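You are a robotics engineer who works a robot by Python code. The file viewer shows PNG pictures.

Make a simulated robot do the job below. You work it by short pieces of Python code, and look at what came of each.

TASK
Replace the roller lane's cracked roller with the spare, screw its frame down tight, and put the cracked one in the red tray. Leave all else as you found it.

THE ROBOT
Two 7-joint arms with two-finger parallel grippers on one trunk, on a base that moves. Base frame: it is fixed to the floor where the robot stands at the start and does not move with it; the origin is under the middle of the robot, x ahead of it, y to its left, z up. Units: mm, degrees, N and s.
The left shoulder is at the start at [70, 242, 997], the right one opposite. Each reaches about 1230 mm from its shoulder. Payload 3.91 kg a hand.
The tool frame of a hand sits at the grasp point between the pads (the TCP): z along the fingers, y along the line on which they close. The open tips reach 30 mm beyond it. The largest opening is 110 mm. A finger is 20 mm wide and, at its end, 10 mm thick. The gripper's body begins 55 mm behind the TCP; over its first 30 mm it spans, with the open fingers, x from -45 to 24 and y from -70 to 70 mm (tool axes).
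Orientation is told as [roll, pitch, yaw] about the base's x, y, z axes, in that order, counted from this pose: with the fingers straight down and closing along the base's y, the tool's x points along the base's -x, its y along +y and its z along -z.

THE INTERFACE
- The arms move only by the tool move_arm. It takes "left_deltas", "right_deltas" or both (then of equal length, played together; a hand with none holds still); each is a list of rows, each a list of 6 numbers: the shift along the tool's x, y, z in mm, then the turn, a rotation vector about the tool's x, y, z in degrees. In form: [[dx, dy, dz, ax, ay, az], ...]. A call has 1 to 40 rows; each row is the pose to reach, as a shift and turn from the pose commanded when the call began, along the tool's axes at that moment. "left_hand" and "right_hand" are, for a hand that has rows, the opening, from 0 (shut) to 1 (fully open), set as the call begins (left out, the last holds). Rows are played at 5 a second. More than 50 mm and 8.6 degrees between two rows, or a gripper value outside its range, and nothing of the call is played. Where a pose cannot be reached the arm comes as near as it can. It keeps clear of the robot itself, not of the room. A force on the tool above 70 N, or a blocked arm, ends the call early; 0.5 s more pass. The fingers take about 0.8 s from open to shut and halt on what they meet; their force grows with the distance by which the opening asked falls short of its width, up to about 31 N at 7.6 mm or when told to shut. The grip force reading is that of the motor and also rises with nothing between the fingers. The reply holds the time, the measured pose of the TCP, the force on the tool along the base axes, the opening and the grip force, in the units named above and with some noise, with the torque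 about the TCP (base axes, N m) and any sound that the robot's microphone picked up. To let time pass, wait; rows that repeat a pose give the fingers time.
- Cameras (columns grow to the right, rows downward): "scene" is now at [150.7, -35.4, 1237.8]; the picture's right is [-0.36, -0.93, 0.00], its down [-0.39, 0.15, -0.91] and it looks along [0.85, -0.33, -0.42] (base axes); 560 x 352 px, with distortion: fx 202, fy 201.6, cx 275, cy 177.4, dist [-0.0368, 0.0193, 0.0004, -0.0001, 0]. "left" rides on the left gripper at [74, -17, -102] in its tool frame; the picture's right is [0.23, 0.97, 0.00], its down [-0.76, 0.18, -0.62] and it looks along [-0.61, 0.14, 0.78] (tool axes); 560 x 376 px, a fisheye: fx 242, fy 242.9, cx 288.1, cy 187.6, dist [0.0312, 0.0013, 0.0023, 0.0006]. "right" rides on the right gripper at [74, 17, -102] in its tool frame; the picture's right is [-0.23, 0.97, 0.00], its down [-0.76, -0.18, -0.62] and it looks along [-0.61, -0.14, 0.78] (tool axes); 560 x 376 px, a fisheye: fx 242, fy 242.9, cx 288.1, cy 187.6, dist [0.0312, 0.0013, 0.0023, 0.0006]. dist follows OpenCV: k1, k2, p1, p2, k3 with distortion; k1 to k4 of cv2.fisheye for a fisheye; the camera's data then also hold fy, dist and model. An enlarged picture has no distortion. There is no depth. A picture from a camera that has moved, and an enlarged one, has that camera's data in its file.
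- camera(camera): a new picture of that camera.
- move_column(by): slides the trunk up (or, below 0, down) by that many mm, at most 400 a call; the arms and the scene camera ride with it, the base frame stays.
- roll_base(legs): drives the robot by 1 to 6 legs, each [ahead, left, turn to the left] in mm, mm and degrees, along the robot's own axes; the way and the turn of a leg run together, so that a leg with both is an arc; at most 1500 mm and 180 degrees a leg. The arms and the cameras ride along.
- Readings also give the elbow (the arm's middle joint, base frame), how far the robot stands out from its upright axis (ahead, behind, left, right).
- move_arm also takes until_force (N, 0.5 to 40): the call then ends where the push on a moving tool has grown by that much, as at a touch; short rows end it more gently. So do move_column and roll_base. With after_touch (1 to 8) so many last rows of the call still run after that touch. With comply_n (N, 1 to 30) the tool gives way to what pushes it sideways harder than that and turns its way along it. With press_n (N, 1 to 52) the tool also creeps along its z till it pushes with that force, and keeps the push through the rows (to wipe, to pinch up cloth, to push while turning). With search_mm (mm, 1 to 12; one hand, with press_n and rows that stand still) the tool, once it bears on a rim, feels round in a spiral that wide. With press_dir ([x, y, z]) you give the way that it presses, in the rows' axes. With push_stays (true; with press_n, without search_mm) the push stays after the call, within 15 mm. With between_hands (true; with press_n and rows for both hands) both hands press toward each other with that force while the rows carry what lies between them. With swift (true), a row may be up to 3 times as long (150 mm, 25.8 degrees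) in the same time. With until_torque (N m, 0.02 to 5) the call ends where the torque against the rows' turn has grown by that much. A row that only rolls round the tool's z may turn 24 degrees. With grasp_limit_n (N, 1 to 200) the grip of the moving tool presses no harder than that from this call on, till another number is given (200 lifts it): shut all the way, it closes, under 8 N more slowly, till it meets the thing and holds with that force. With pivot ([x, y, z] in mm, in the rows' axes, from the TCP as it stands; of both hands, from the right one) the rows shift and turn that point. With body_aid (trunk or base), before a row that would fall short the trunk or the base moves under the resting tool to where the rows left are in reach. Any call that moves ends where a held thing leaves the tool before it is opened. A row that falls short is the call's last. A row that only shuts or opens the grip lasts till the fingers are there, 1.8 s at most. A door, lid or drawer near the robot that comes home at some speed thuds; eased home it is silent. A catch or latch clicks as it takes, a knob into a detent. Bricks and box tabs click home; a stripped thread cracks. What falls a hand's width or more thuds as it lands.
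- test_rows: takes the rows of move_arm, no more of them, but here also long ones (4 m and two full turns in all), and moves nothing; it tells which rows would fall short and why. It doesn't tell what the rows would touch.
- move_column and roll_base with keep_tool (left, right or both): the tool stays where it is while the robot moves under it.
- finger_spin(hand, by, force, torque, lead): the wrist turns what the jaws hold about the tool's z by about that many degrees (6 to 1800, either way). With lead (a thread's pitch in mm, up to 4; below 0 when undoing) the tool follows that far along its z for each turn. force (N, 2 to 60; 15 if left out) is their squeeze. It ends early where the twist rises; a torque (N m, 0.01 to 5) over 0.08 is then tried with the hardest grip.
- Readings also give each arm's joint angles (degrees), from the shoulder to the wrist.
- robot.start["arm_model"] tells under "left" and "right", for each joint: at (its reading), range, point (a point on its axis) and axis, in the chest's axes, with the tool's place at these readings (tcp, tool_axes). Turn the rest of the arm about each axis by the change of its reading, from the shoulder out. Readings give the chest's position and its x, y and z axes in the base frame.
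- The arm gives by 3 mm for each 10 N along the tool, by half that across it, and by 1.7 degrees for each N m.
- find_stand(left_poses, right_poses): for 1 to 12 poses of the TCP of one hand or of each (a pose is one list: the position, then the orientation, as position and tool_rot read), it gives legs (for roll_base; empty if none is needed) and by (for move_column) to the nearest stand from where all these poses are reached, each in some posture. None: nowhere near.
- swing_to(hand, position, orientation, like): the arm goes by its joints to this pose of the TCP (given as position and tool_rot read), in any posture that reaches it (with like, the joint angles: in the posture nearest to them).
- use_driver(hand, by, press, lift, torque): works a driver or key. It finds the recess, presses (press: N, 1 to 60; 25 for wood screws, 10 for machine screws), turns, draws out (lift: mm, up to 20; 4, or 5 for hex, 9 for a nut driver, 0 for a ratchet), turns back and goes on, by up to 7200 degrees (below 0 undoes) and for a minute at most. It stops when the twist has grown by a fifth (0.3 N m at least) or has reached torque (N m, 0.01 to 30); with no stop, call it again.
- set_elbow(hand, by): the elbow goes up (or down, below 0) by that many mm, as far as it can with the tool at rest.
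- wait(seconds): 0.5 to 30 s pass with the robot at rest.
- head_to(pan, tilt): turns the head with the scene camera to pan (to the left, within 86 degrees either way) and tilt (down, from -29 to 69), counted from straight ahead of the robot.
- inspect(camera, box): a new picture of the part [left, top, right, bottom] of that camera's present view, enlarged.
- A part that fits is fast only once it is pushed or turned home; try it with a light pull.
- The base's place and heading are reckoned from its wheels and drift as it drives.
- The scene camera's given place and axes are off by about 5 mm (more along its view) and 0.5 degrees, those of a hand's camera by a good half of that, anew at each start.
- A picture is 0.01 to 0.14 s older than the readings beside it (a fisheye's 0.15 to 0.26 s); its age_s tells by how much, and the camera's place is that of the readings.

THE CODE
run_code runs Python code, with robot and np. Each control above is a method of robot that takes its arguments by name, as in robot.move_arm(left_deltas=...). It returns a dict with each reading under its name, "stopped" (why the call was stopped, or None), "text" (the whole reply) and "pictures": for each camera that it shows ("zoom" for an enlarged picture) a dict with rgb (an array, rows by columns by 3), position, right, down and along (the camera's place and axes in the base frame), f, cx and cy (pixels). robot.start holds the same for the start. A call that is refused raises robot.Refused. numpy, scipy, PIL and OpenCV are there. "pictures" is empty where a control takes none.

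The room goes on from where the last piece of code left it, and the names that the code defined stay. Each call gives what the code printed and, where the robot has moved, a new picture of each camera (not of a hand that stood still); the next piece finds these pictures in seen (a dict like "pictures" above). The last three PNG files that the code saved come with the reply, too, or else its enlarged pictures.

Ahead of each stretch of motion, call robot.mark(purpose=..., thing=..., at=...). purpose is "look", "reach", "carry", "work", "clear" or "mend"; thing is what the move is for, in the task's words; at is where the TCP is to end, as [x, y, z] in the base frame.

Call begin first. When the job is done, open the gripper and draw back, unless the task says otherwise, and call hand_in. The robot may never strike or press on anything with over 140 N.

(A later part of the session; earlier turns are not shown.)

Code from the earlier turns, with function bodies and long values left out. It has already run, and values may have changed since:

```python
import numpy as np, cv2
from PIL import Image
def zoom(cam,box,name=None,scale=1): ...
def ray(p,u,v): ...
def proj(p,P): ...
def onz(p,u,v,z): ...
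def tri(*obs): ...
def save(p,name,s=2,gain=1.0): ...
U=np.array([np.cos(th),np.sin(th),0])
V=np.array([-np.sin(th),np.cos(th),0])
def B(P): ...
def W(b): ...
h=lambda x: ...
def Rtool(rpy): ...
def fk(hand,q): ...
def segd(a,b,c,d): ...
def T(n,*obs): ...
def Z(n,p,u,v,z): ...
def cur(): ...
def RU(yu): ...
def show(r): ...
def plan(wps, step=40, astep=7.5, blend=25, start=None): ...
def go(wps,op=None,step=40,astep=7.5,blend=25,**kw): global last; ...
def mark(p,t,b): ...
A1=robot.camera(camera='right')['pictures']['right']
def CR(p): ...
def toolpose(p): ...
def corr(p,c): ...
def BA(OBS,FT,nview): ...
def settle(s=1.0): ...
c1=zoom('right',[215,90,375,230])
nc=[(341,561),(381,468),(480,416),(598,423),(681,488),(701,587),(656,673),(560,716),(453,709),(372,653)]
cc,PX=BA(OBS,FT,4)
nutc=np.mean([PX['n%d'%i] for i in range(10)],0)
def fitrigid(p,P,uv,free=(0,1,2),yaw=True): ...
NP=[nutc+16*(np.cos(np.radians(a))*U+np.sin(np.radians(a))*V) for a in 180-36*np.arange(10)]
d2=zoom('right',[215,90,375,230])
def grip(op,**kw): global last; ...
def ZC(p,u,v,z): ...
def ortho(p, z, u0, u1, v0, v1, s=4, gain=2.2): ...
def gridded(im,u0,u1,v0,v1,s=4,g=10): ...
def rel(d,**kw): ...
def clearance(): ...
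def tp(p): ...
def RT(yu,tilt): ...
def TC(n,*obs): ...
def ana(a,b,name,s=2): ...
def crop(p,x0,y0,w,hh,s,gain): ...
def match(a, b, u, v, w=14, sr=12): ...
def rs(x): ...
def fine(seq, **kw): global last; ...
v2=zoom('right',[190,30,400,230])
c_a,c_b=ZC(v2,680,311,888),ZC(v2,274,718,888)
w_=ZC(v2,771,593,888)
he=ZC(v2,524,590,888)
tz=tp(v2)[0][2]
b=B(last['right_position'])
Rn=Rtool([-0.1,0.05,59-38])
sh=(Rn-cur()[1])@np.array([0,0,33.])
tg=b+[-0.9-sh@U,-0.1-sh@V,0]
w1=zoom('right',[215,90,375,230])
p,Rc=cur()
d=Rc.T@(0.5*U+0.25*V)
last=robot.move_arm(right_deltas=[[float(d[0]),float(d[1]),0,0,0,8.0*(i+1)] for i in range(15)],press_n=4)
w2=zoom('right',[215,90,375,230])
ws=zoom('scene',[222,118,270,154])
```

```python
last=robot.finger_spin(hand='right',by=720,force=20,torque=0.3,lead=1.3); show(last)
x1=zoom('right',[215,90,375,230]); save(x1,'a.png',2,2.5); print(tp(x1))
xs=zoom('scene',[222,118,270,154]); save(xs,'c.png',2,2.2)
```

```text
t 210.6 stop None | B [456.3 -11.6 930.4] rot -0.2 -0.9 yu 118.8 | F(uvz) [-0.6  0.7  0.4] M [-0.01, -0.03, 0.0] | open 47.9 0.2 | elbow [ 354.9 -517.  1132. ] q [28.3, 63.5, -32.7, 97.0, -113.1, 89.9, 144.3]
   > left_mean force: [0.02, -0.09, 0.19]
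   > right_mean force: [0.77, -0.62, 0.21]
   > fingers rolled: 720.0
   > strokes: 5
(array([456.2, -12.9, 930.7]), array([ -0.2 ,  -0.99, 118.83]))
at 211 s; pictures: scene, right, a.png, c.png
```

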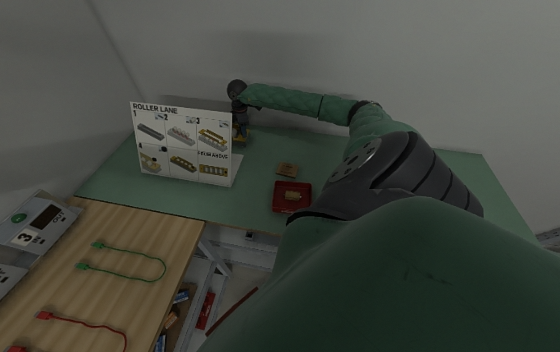

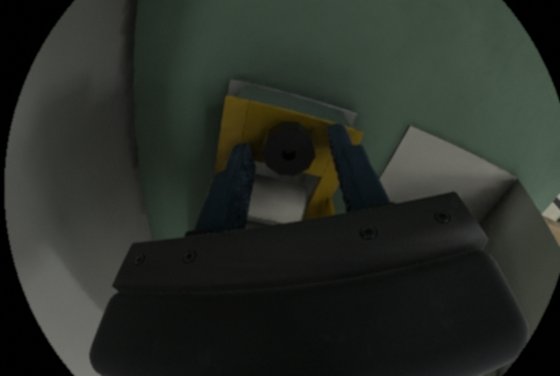

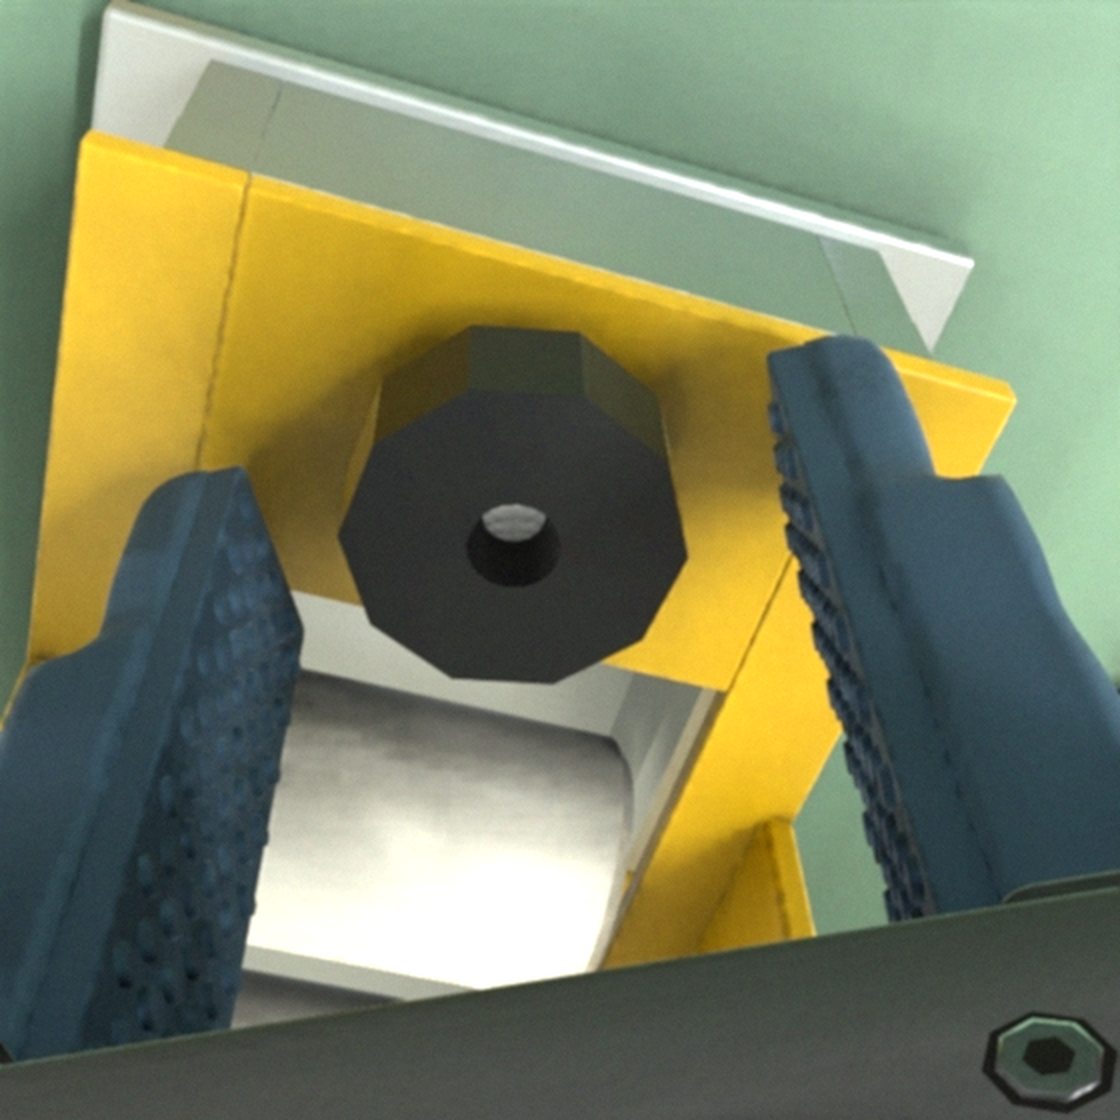

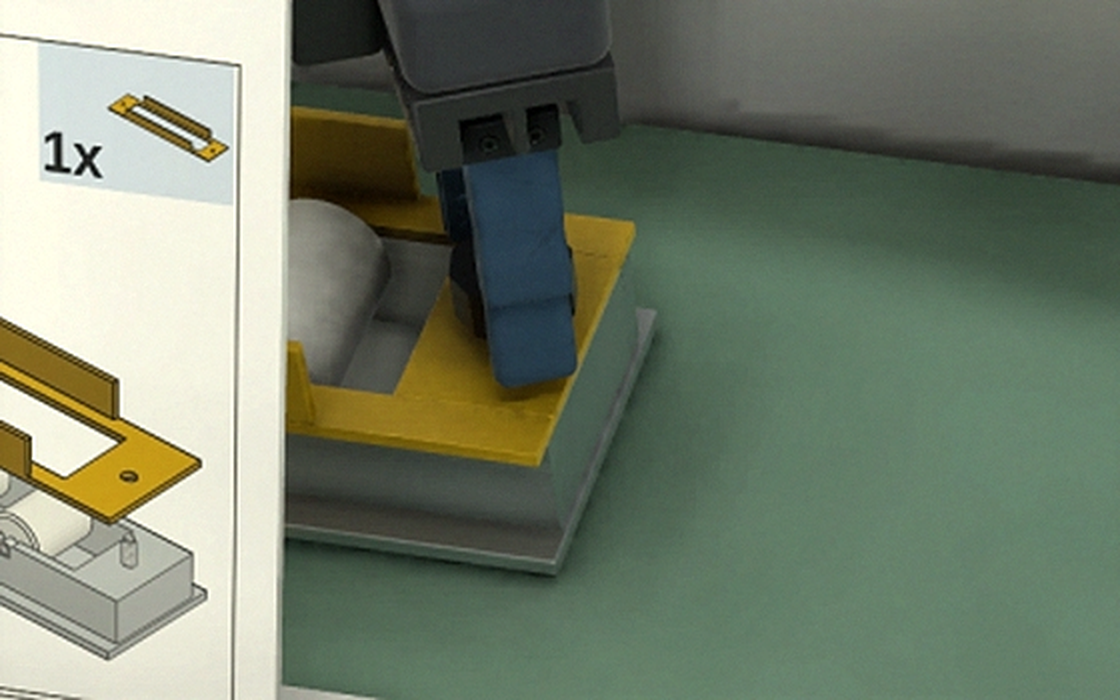

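```python
nx=[(338,535),(374,445),(469,391),(584,396),(667,458),(689,554),(645,638),(553,684),(451,678),(370,625)]
NPx=[nutc+16*(np.cos(np.radians(a))*U+np.sin(np.radians(a))*V) for a in 180+190.8-36*np.arange(10)]
print(fitrigid(x1,NPx,nx))
go([((456.8,-12.4,927.5),-151.2),((457.1,-13.1,924.5),-61.2)],astep=8.3,blend=0)
x2=zoom('right',[215,90,375,230]); save(x2,'a.png',2,2.5); print(tp(x2))
```

```text
(array([-0.91,  0.89,  5.02,  1.27]), 0.74)
t 215.7 stop None | B [457.3 -14.2 923.3] rot -0.2 -0.1 yu -61.0 | F(uvz) [-0.3  0.8 -0.3] M [-0.01, -0.02, 0.0] | open 47.9 0.2 | elbow [ 375.4 -510.1 1181.8] q [38.8, 68.0, -49.0, 96.4, -108.0, 84.1, -33.5]
   > right joints allow a turn about the tool's z of: [210.0, -140.0]
(array([458. , -15.1, 923.5]), array([ -0.25,  -0.23, -61.12]))
at 216 s; pictures: scene, right, a.png
```

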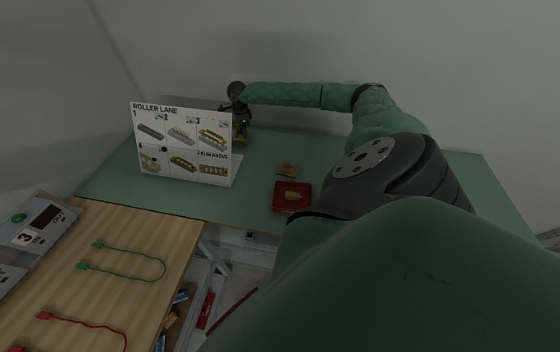

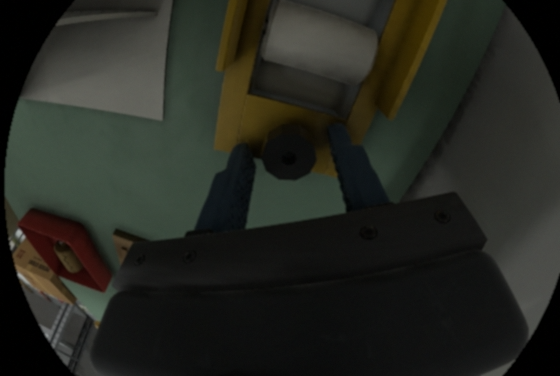

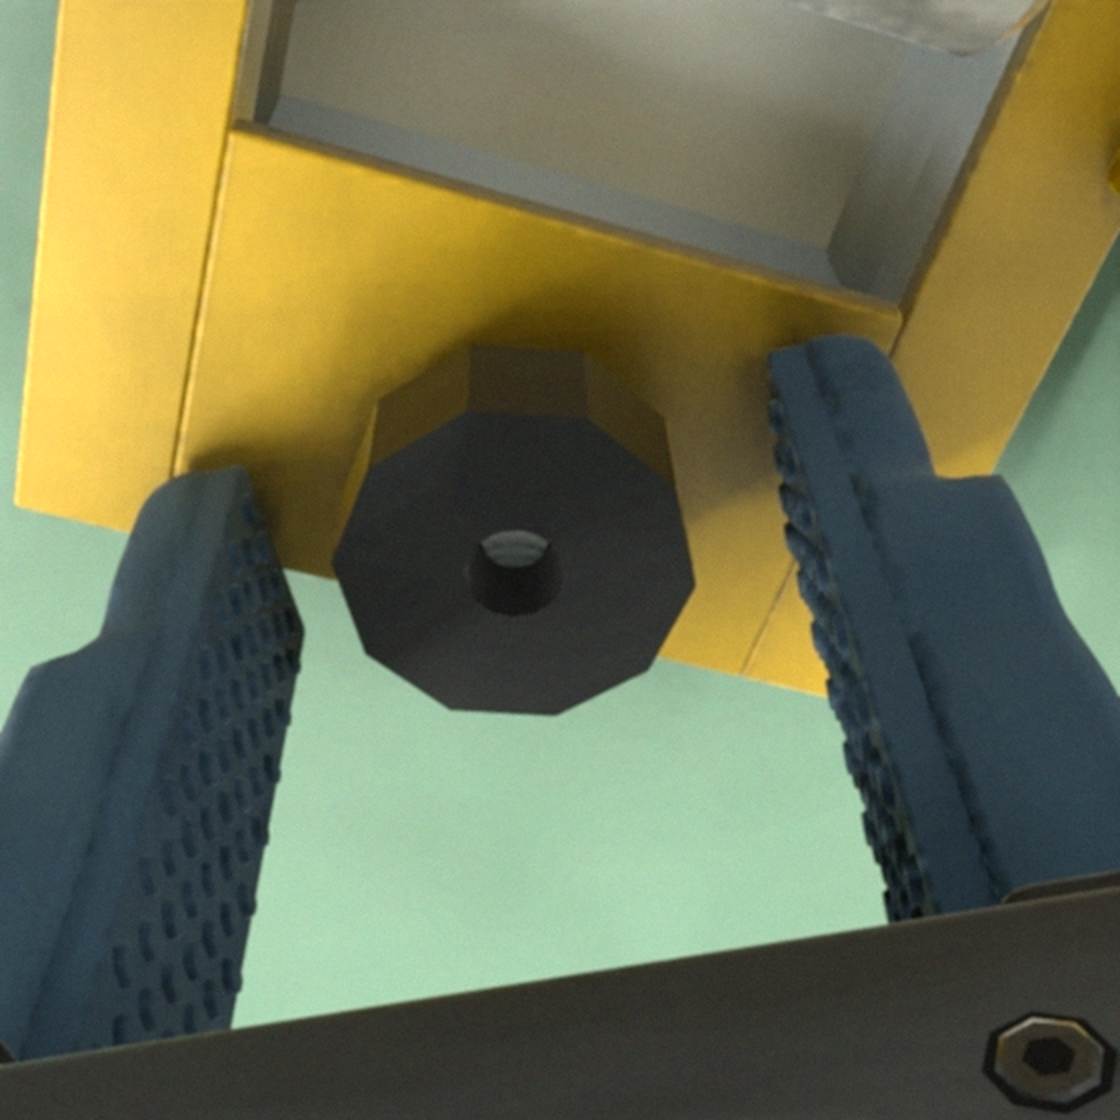

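```python
mark('work','frame nut',(457.3,-14,921))
last=robot.finger_spin(hand='right',by=1500,force=20,torque=0.7,lead=1.25); show(last)
y1=zoom('right',[215,90,375,230]); save(y1,'a.png',2,2.5); print(tp(y1))
ys=zoom('scene',[222,118,270,154]); save(ys,'c.png',2,2.2)
```

```text
t 252.7 stop it turns too hard, or the strokes slip, at about 0.45 N m | B [456.6 -12.7 921.2] rot 0.0 -1.4 yu -113.3 | F(uvz) [0.1 0.3 0. ] M [0.0, 0.06, 0.0] | open 47.8 0.1 | elbow [ 372.4 -504.8 1171.9] q [37.2, 66.7, -46.3, 95.8, -108.9, 86.3, 18.2]
   > left_mean force: [-0.02, -0.31, 0.02]
   > right_mean force: [0.61, -0.7, 0.26]
   > fingers rolled: 642.0
   > strokes: 7
(array([458. , -13.6, 921.3]), array([   0.12,   -1.43, -113.43]))
at 253 s; pictures: scene, right, a.png, c.png
```

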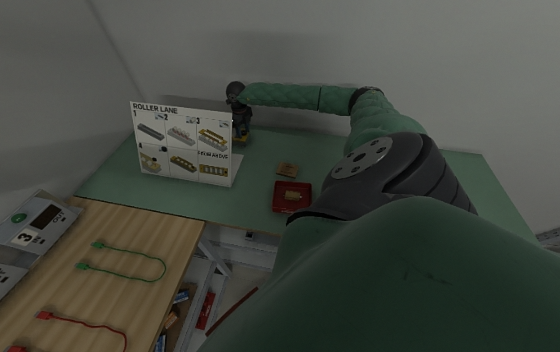

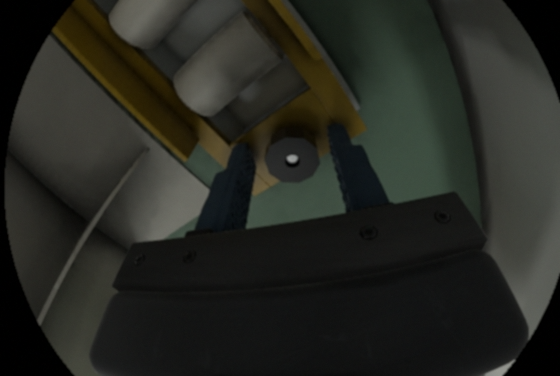

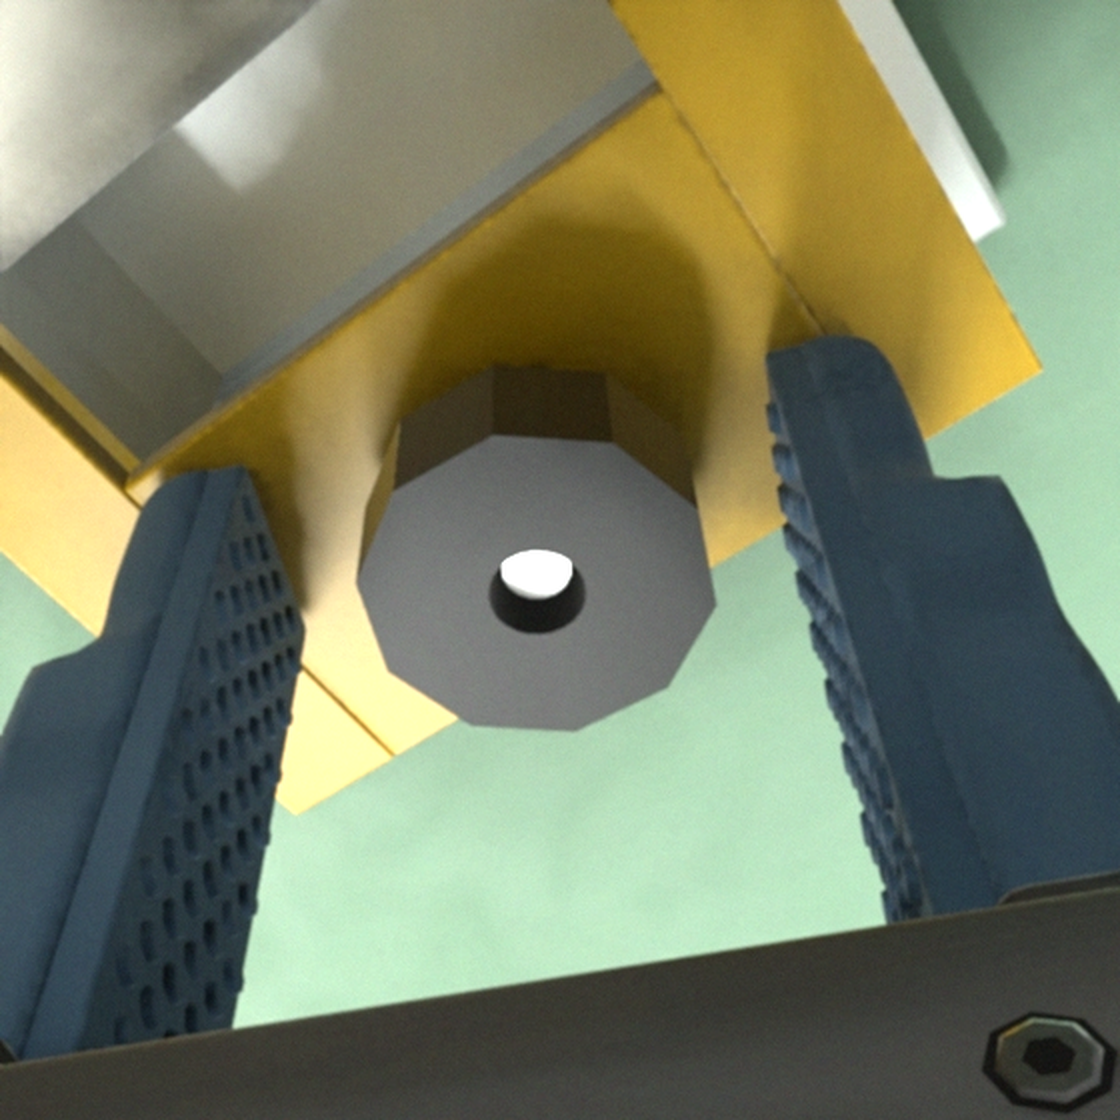

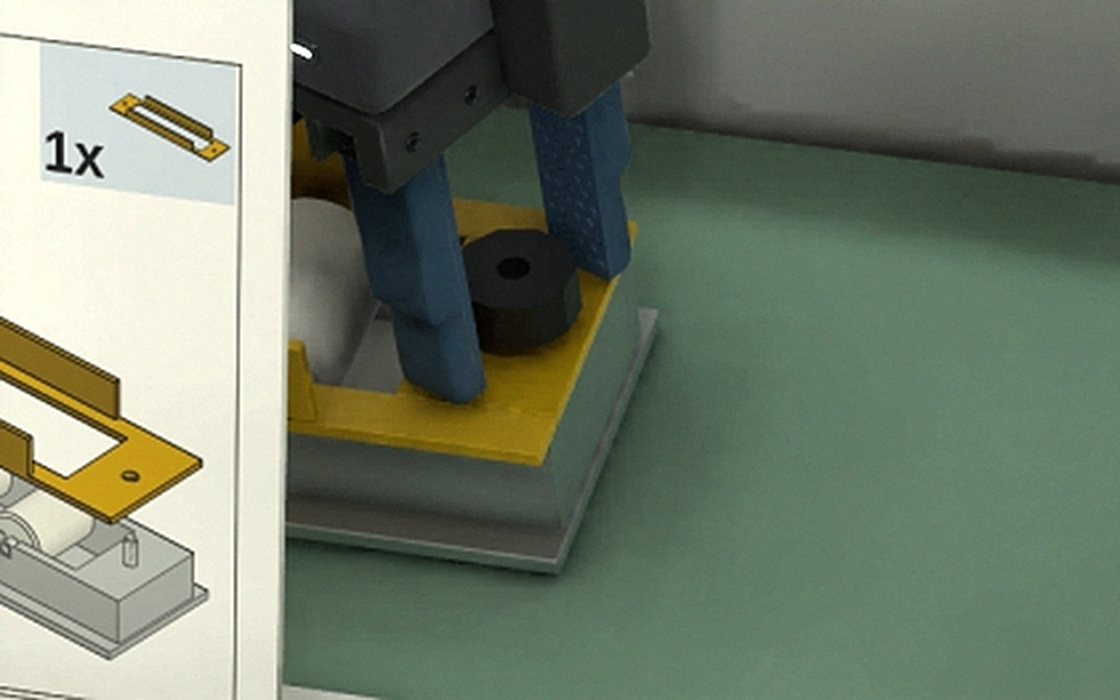

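```python
ny=[(356,581),(394,490),(492,435),(611,443),(696,505),(717,604),(670,687),(578,731),(470,726),(387,671)]
NPy=[nutc+16*(np.cos(np.radians(a))*U+np.sin(np.radians(a))*V) for a in 180-41.3-36*np.arange(10)]
print('nut',fitrigid(y1,NPy,ny))
print('frame',fitrigid(y1,[PX[k] for k in('fr','w1','w2','s1')],[(297,814),(126,488),(661,91),(396,755)]))
print('start nut',fitrigid(c1,NP,nc),'frame',fitrigid(c1,[PX[k] for k in('fr','w1','w2')],[(63,598),(193,206),(891,263)]))
Image.fromarray(np.hstack([crop(c1,220,246,80,80,6,3.0),crop(y1,228,255,80,80,6,2.0),crop(x2,217,246,80,80,6,4.0)])).save('a.png')
```

```text
nut (array([ 0.93, -0.8 ,  2.13,  0.76]), 0.75)
frame (array([ 0.02, -1.3 ,  1.07,  0.03]), 0.6)
start nut (array([ 0.31, -0.04,  0.16, -0.07]), 0.86) frame (array([ 0.32, -0.2 , -0.41, -0.05]), 0.11)
at 253 s; pictures: a.png
```

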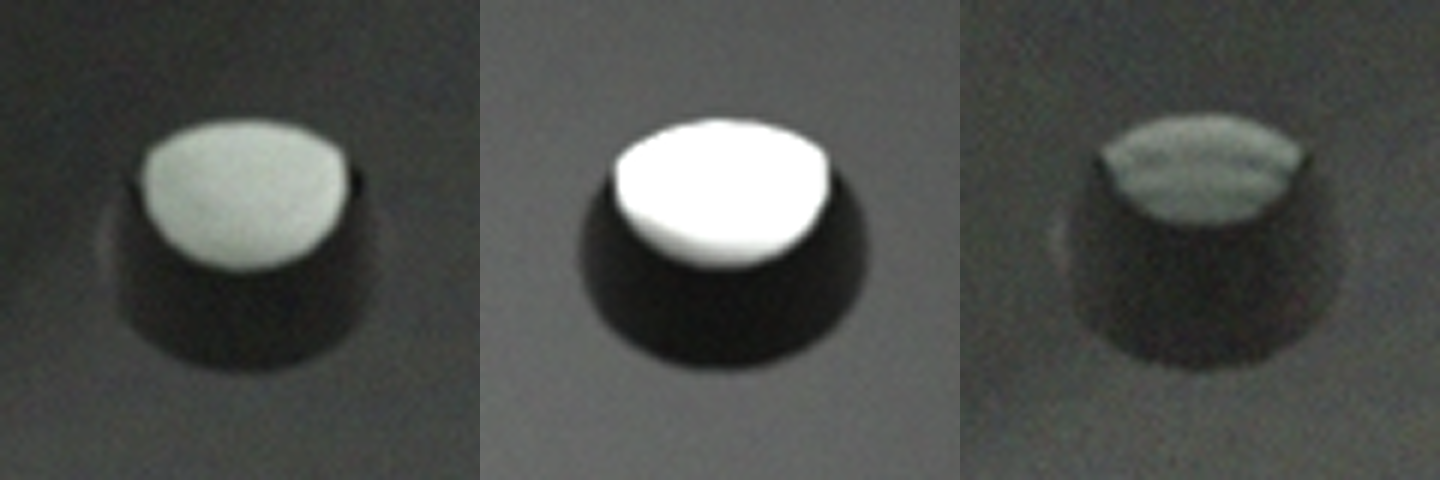

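```python
d=np.array([457.9+0.93,-14.1-0.8,0])-tp(y1)[0]; d[2]=0; tg=B(last['right_position'])+d; print(d,tg)
row=plan([(tg,-112.6)])[-1]
last=robot.move_arm(right_deltas=[row]*5,right_hand=0.0,grasp_limit_n=200); show(last)
y2=zoom('right',[215,90,375,230])
last=robot.move_arm(right_deltas=[[0,0,0,0,0,1.0*(i+1)] for i in range(12)],until_torque=0.6); show(last)
y3=zoom('right',[215,90,375,230]); save(y3,'a.png',2,2.5); ana(y2,y3,'b.png')
```

```text
[ 0.83 -1.3   0.  ] [457.43 -14.   921.2 ]
t 253.8 stop None | B [456.1 -14.1 922. ] rot -0.1 -0.1 yu -112.6 | F(uvz) [-2.4  2.4  0.2] M [0.03, 0.15, 0.04] | open 30.9 30.9 | elbow [ 372.3 -511.5 1175. ] q [36.6, 67.3, -46.1, 96.4, -109.0, 84.8, 17.7]
   > left_mean force: [0.23, 0.14, 0.2]
   > right_mean force: [-1.06, 2.11, 0.05]
   > right joints allow a turn about the tool's z of: [180.0, -190.0]
t 257.3 stop None | B [455.8 -14.4 922.1] rot -0.1 0.0 yu -124.3 | F(uvz) [-4.4  0.1 -0.4] M [0.07, 0.1, 0.2] | open 30.3 30.0 | elbow [ 371.1 -510.6 1170.4] q [35.9, 67.1, -45.1, 96.4, -109.3, 85.0, 29.2]
   > right joints allow a turn about the tool's z of: [160.0, -200.0]
at 257 s; pictures: scene, right, a.png, b.png
```

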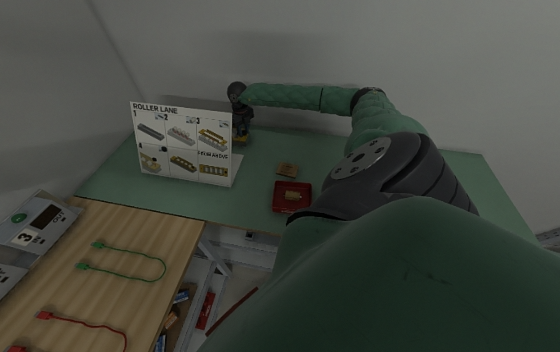

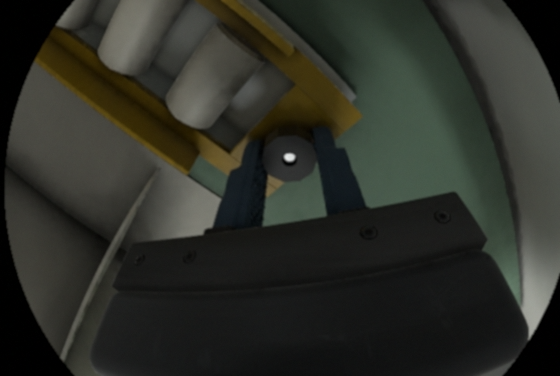

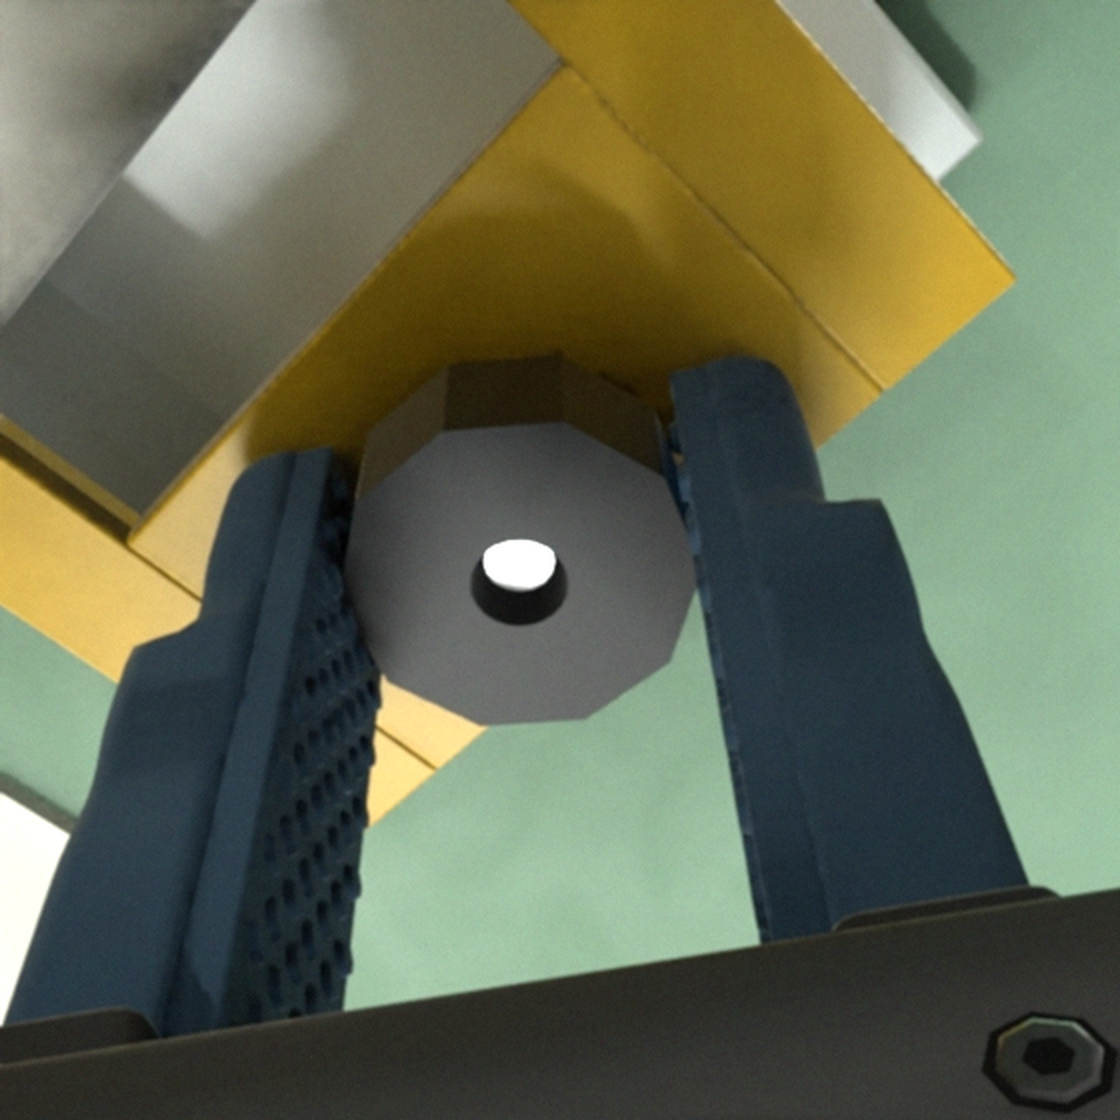

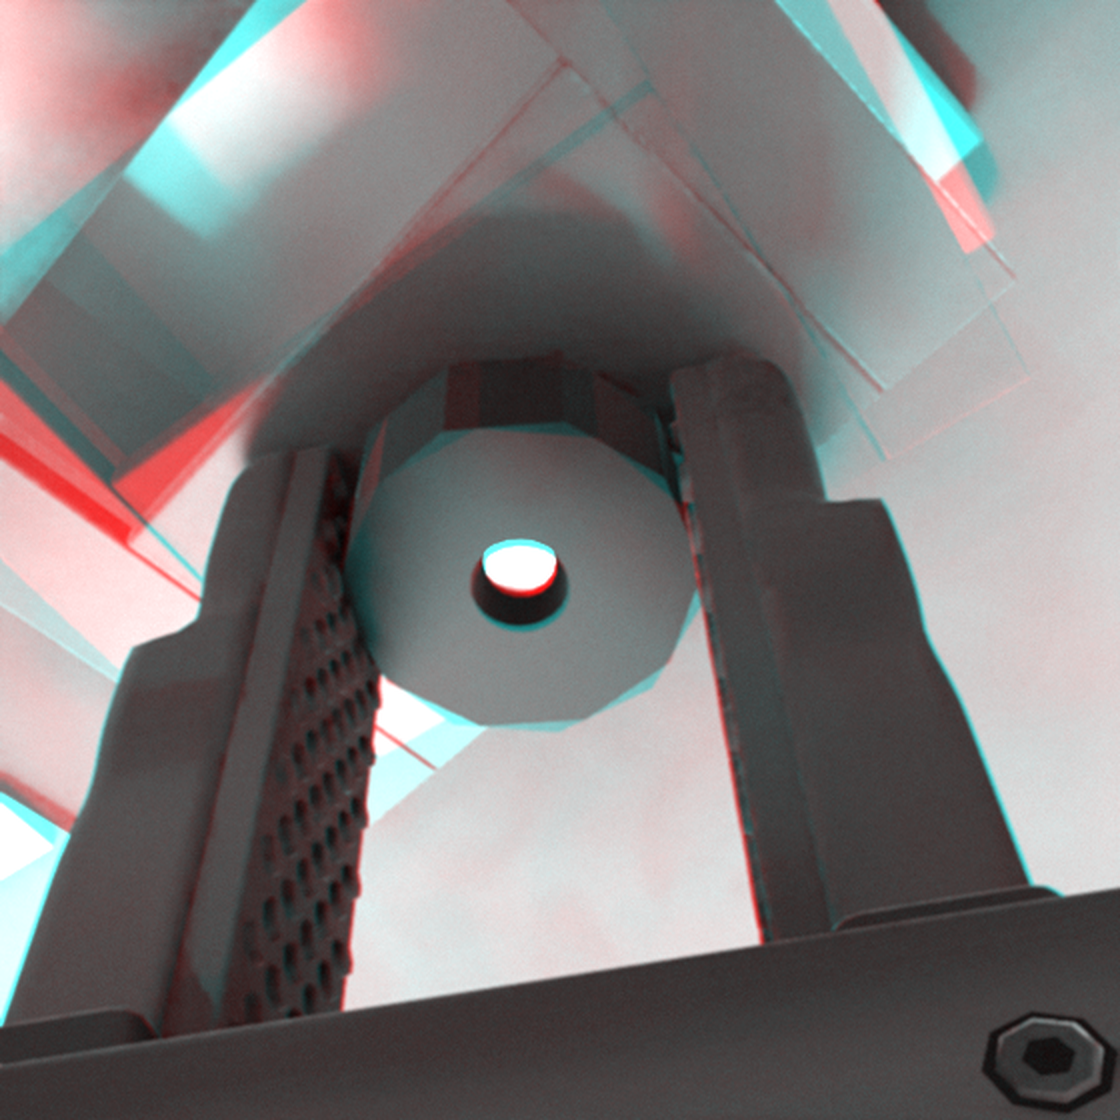

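```python
uv={1:(358,500),2:(443,430),3:(565,422),4:(663,475),6:(672,660),7:(586,719),8:(476,725),9:(381,677)}
print(fitrigid(y3,[NPy[i] for i in uv],list(uv.values())))
print('frame',fitrigid(y3,[PX[k] for k in('w1','w2','s1','s2')],[(127,545),(565,65),(436,769),(886,390)]))
```

```text
(array([-0.51,  0.3 ,  2.25, -1.5 ]), 1.03)
frame (array([-1.47, -0.28,  0.94, -0.85]), 0.95)
at 257 s; pictures: none, as the robot has not moved
```

```python
mark('clear','frame nut',(460,-20,1110))
grip(48)
go([((456.5,-14.2,965),-122),((460,-20,1110),-20)],op=110,blend=15,step=30)
F1=zoom('right',[230,0,520,150]); save(F1,'a.png',2,2.0)
F2=zoom('scene',[115,85,345,225]); save(F2,'b.png',2,1.6)
bx=(340,520,-60,330)
Image.fromarray(np.vstack([gridded(ortho(p,888,*bx,s=3,gain=1.8),*bx,s=3,g=20) for p in (A1,F1)])).save('c.png')
```

```text
t 258.2 stop None | B [456.9 -12.4 921.3] rot -0.2 -0.1 yu -124.4 | F(uvz) [-0.1  0.3  0.2] M [-0.01, 0.01, -0.02] | open 48.1 0.1 | elbow [ 370.3 -513.8 1166.3] q [36.0, 67.0, -45.1, 96.3, -109.2, 85.1, 29.2]
   > left_mean force: [0.16, -0.33, -0.02]
   > right_mean force: [-0.89, -0.02, -0.33]
   > right joints allow a turn about the tool's z of: [160.0, -200.0]
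t 262.1 stop None | B [ 461.1  -22.  1111. ] rot 0.3 -0.5 yu -20.1 | F(uvz) [-0.1 -0.3  0.1] M [-0.02, 0.0, 0.03] | open 109.7 0.1 | elbow [ 391.3 -522.4 1245. ] q [49.5, 72.8, -45.0, 102.5, -100.4, 97.4, -72.7]
   > right joints allow a turn about the tool's z of: [250.0, -100.0]
at 262 s; pictures: scene, right, a.png, b.png, c.png
```

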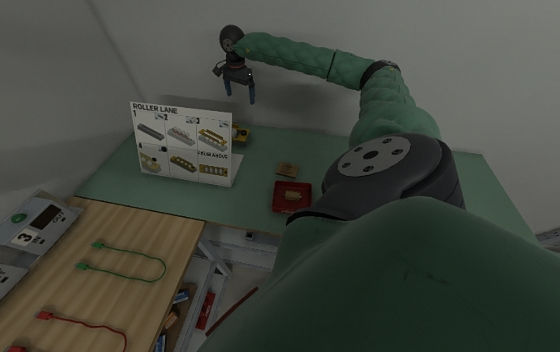

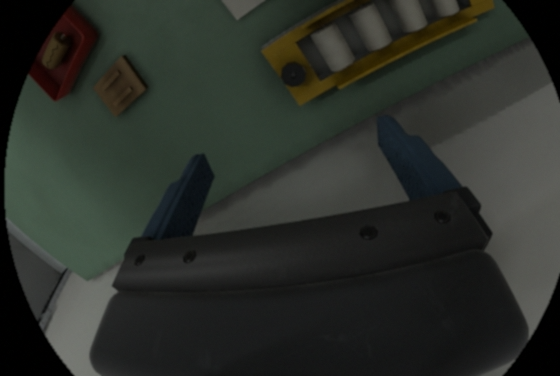

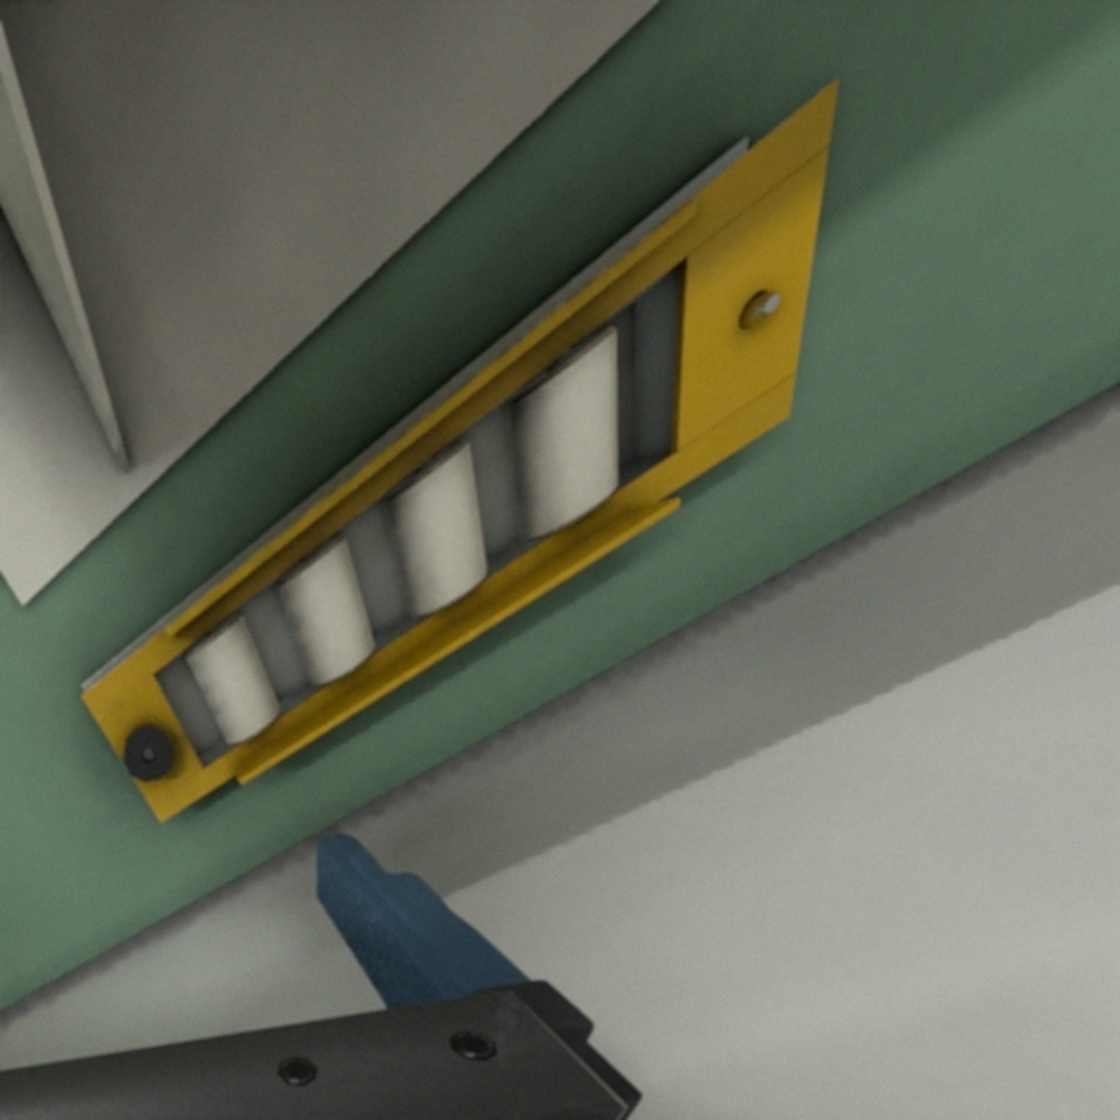

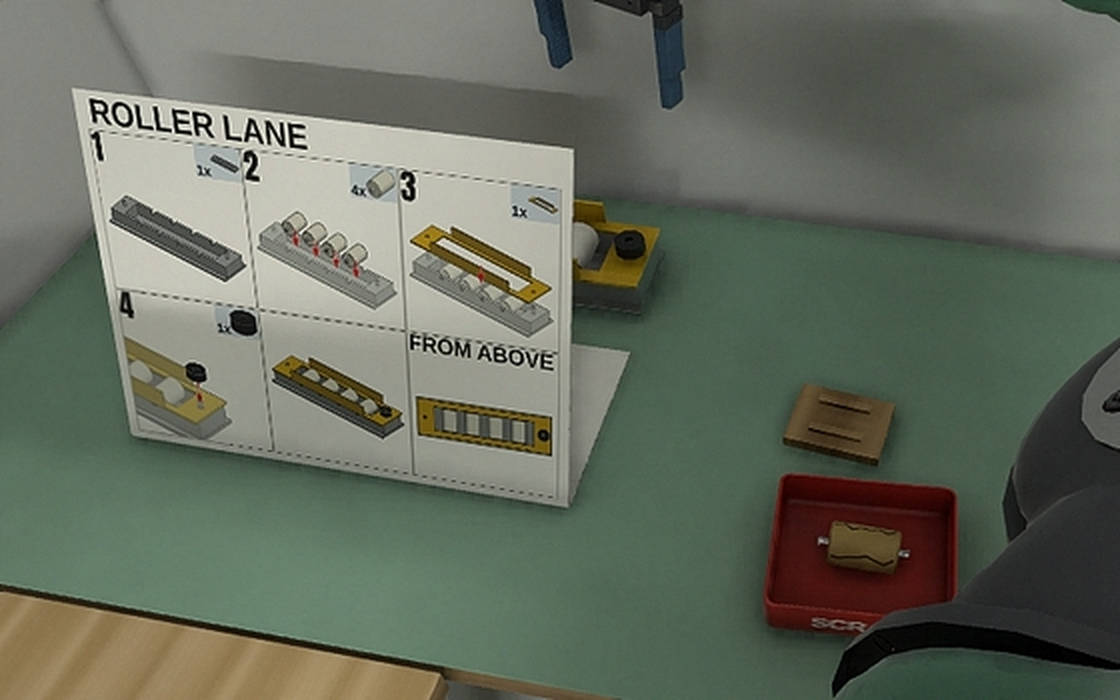

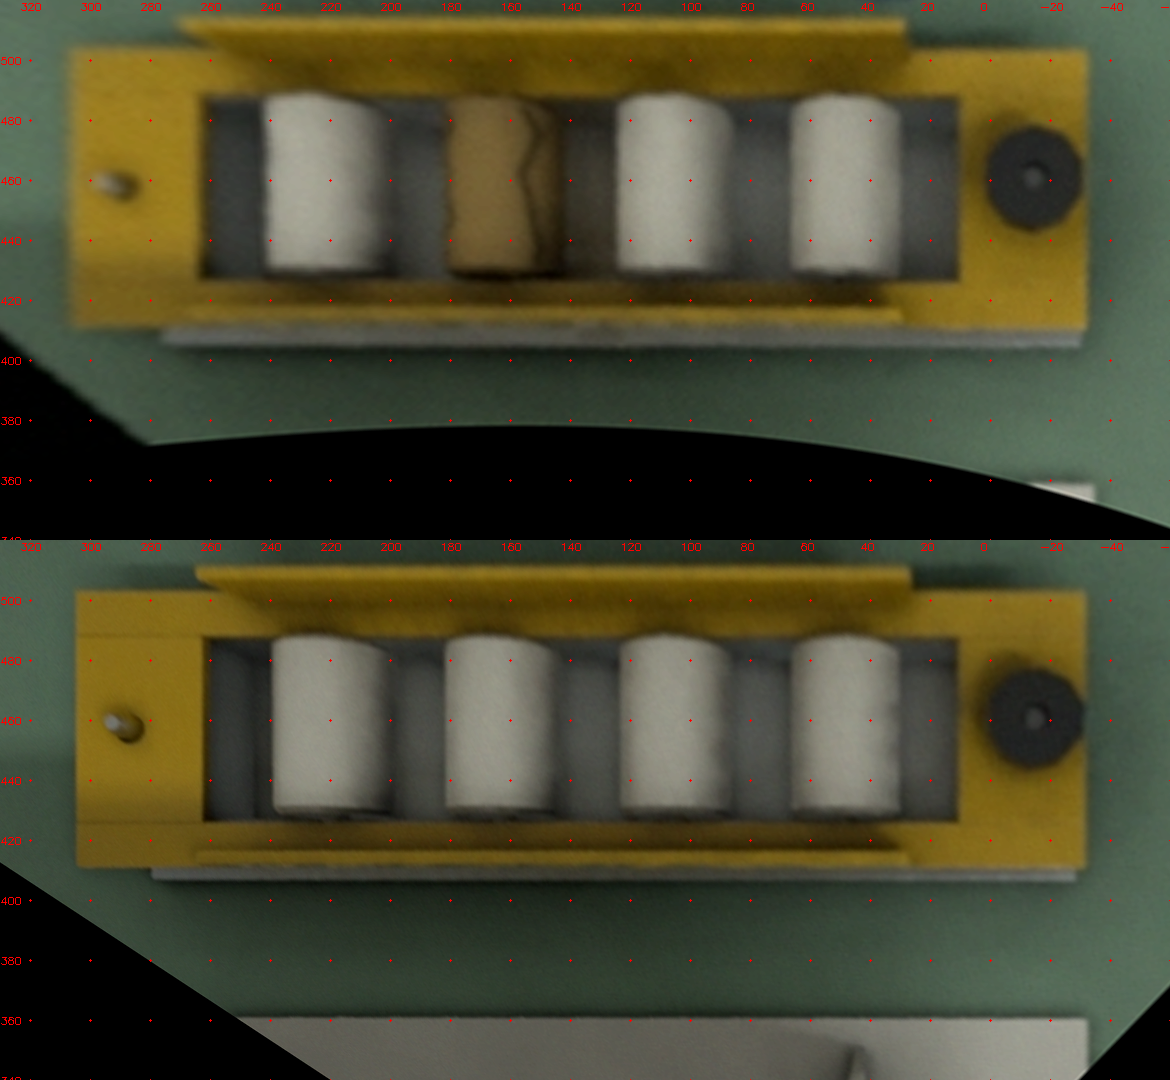

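Request:
hand_in()

```text
Handed in.
```

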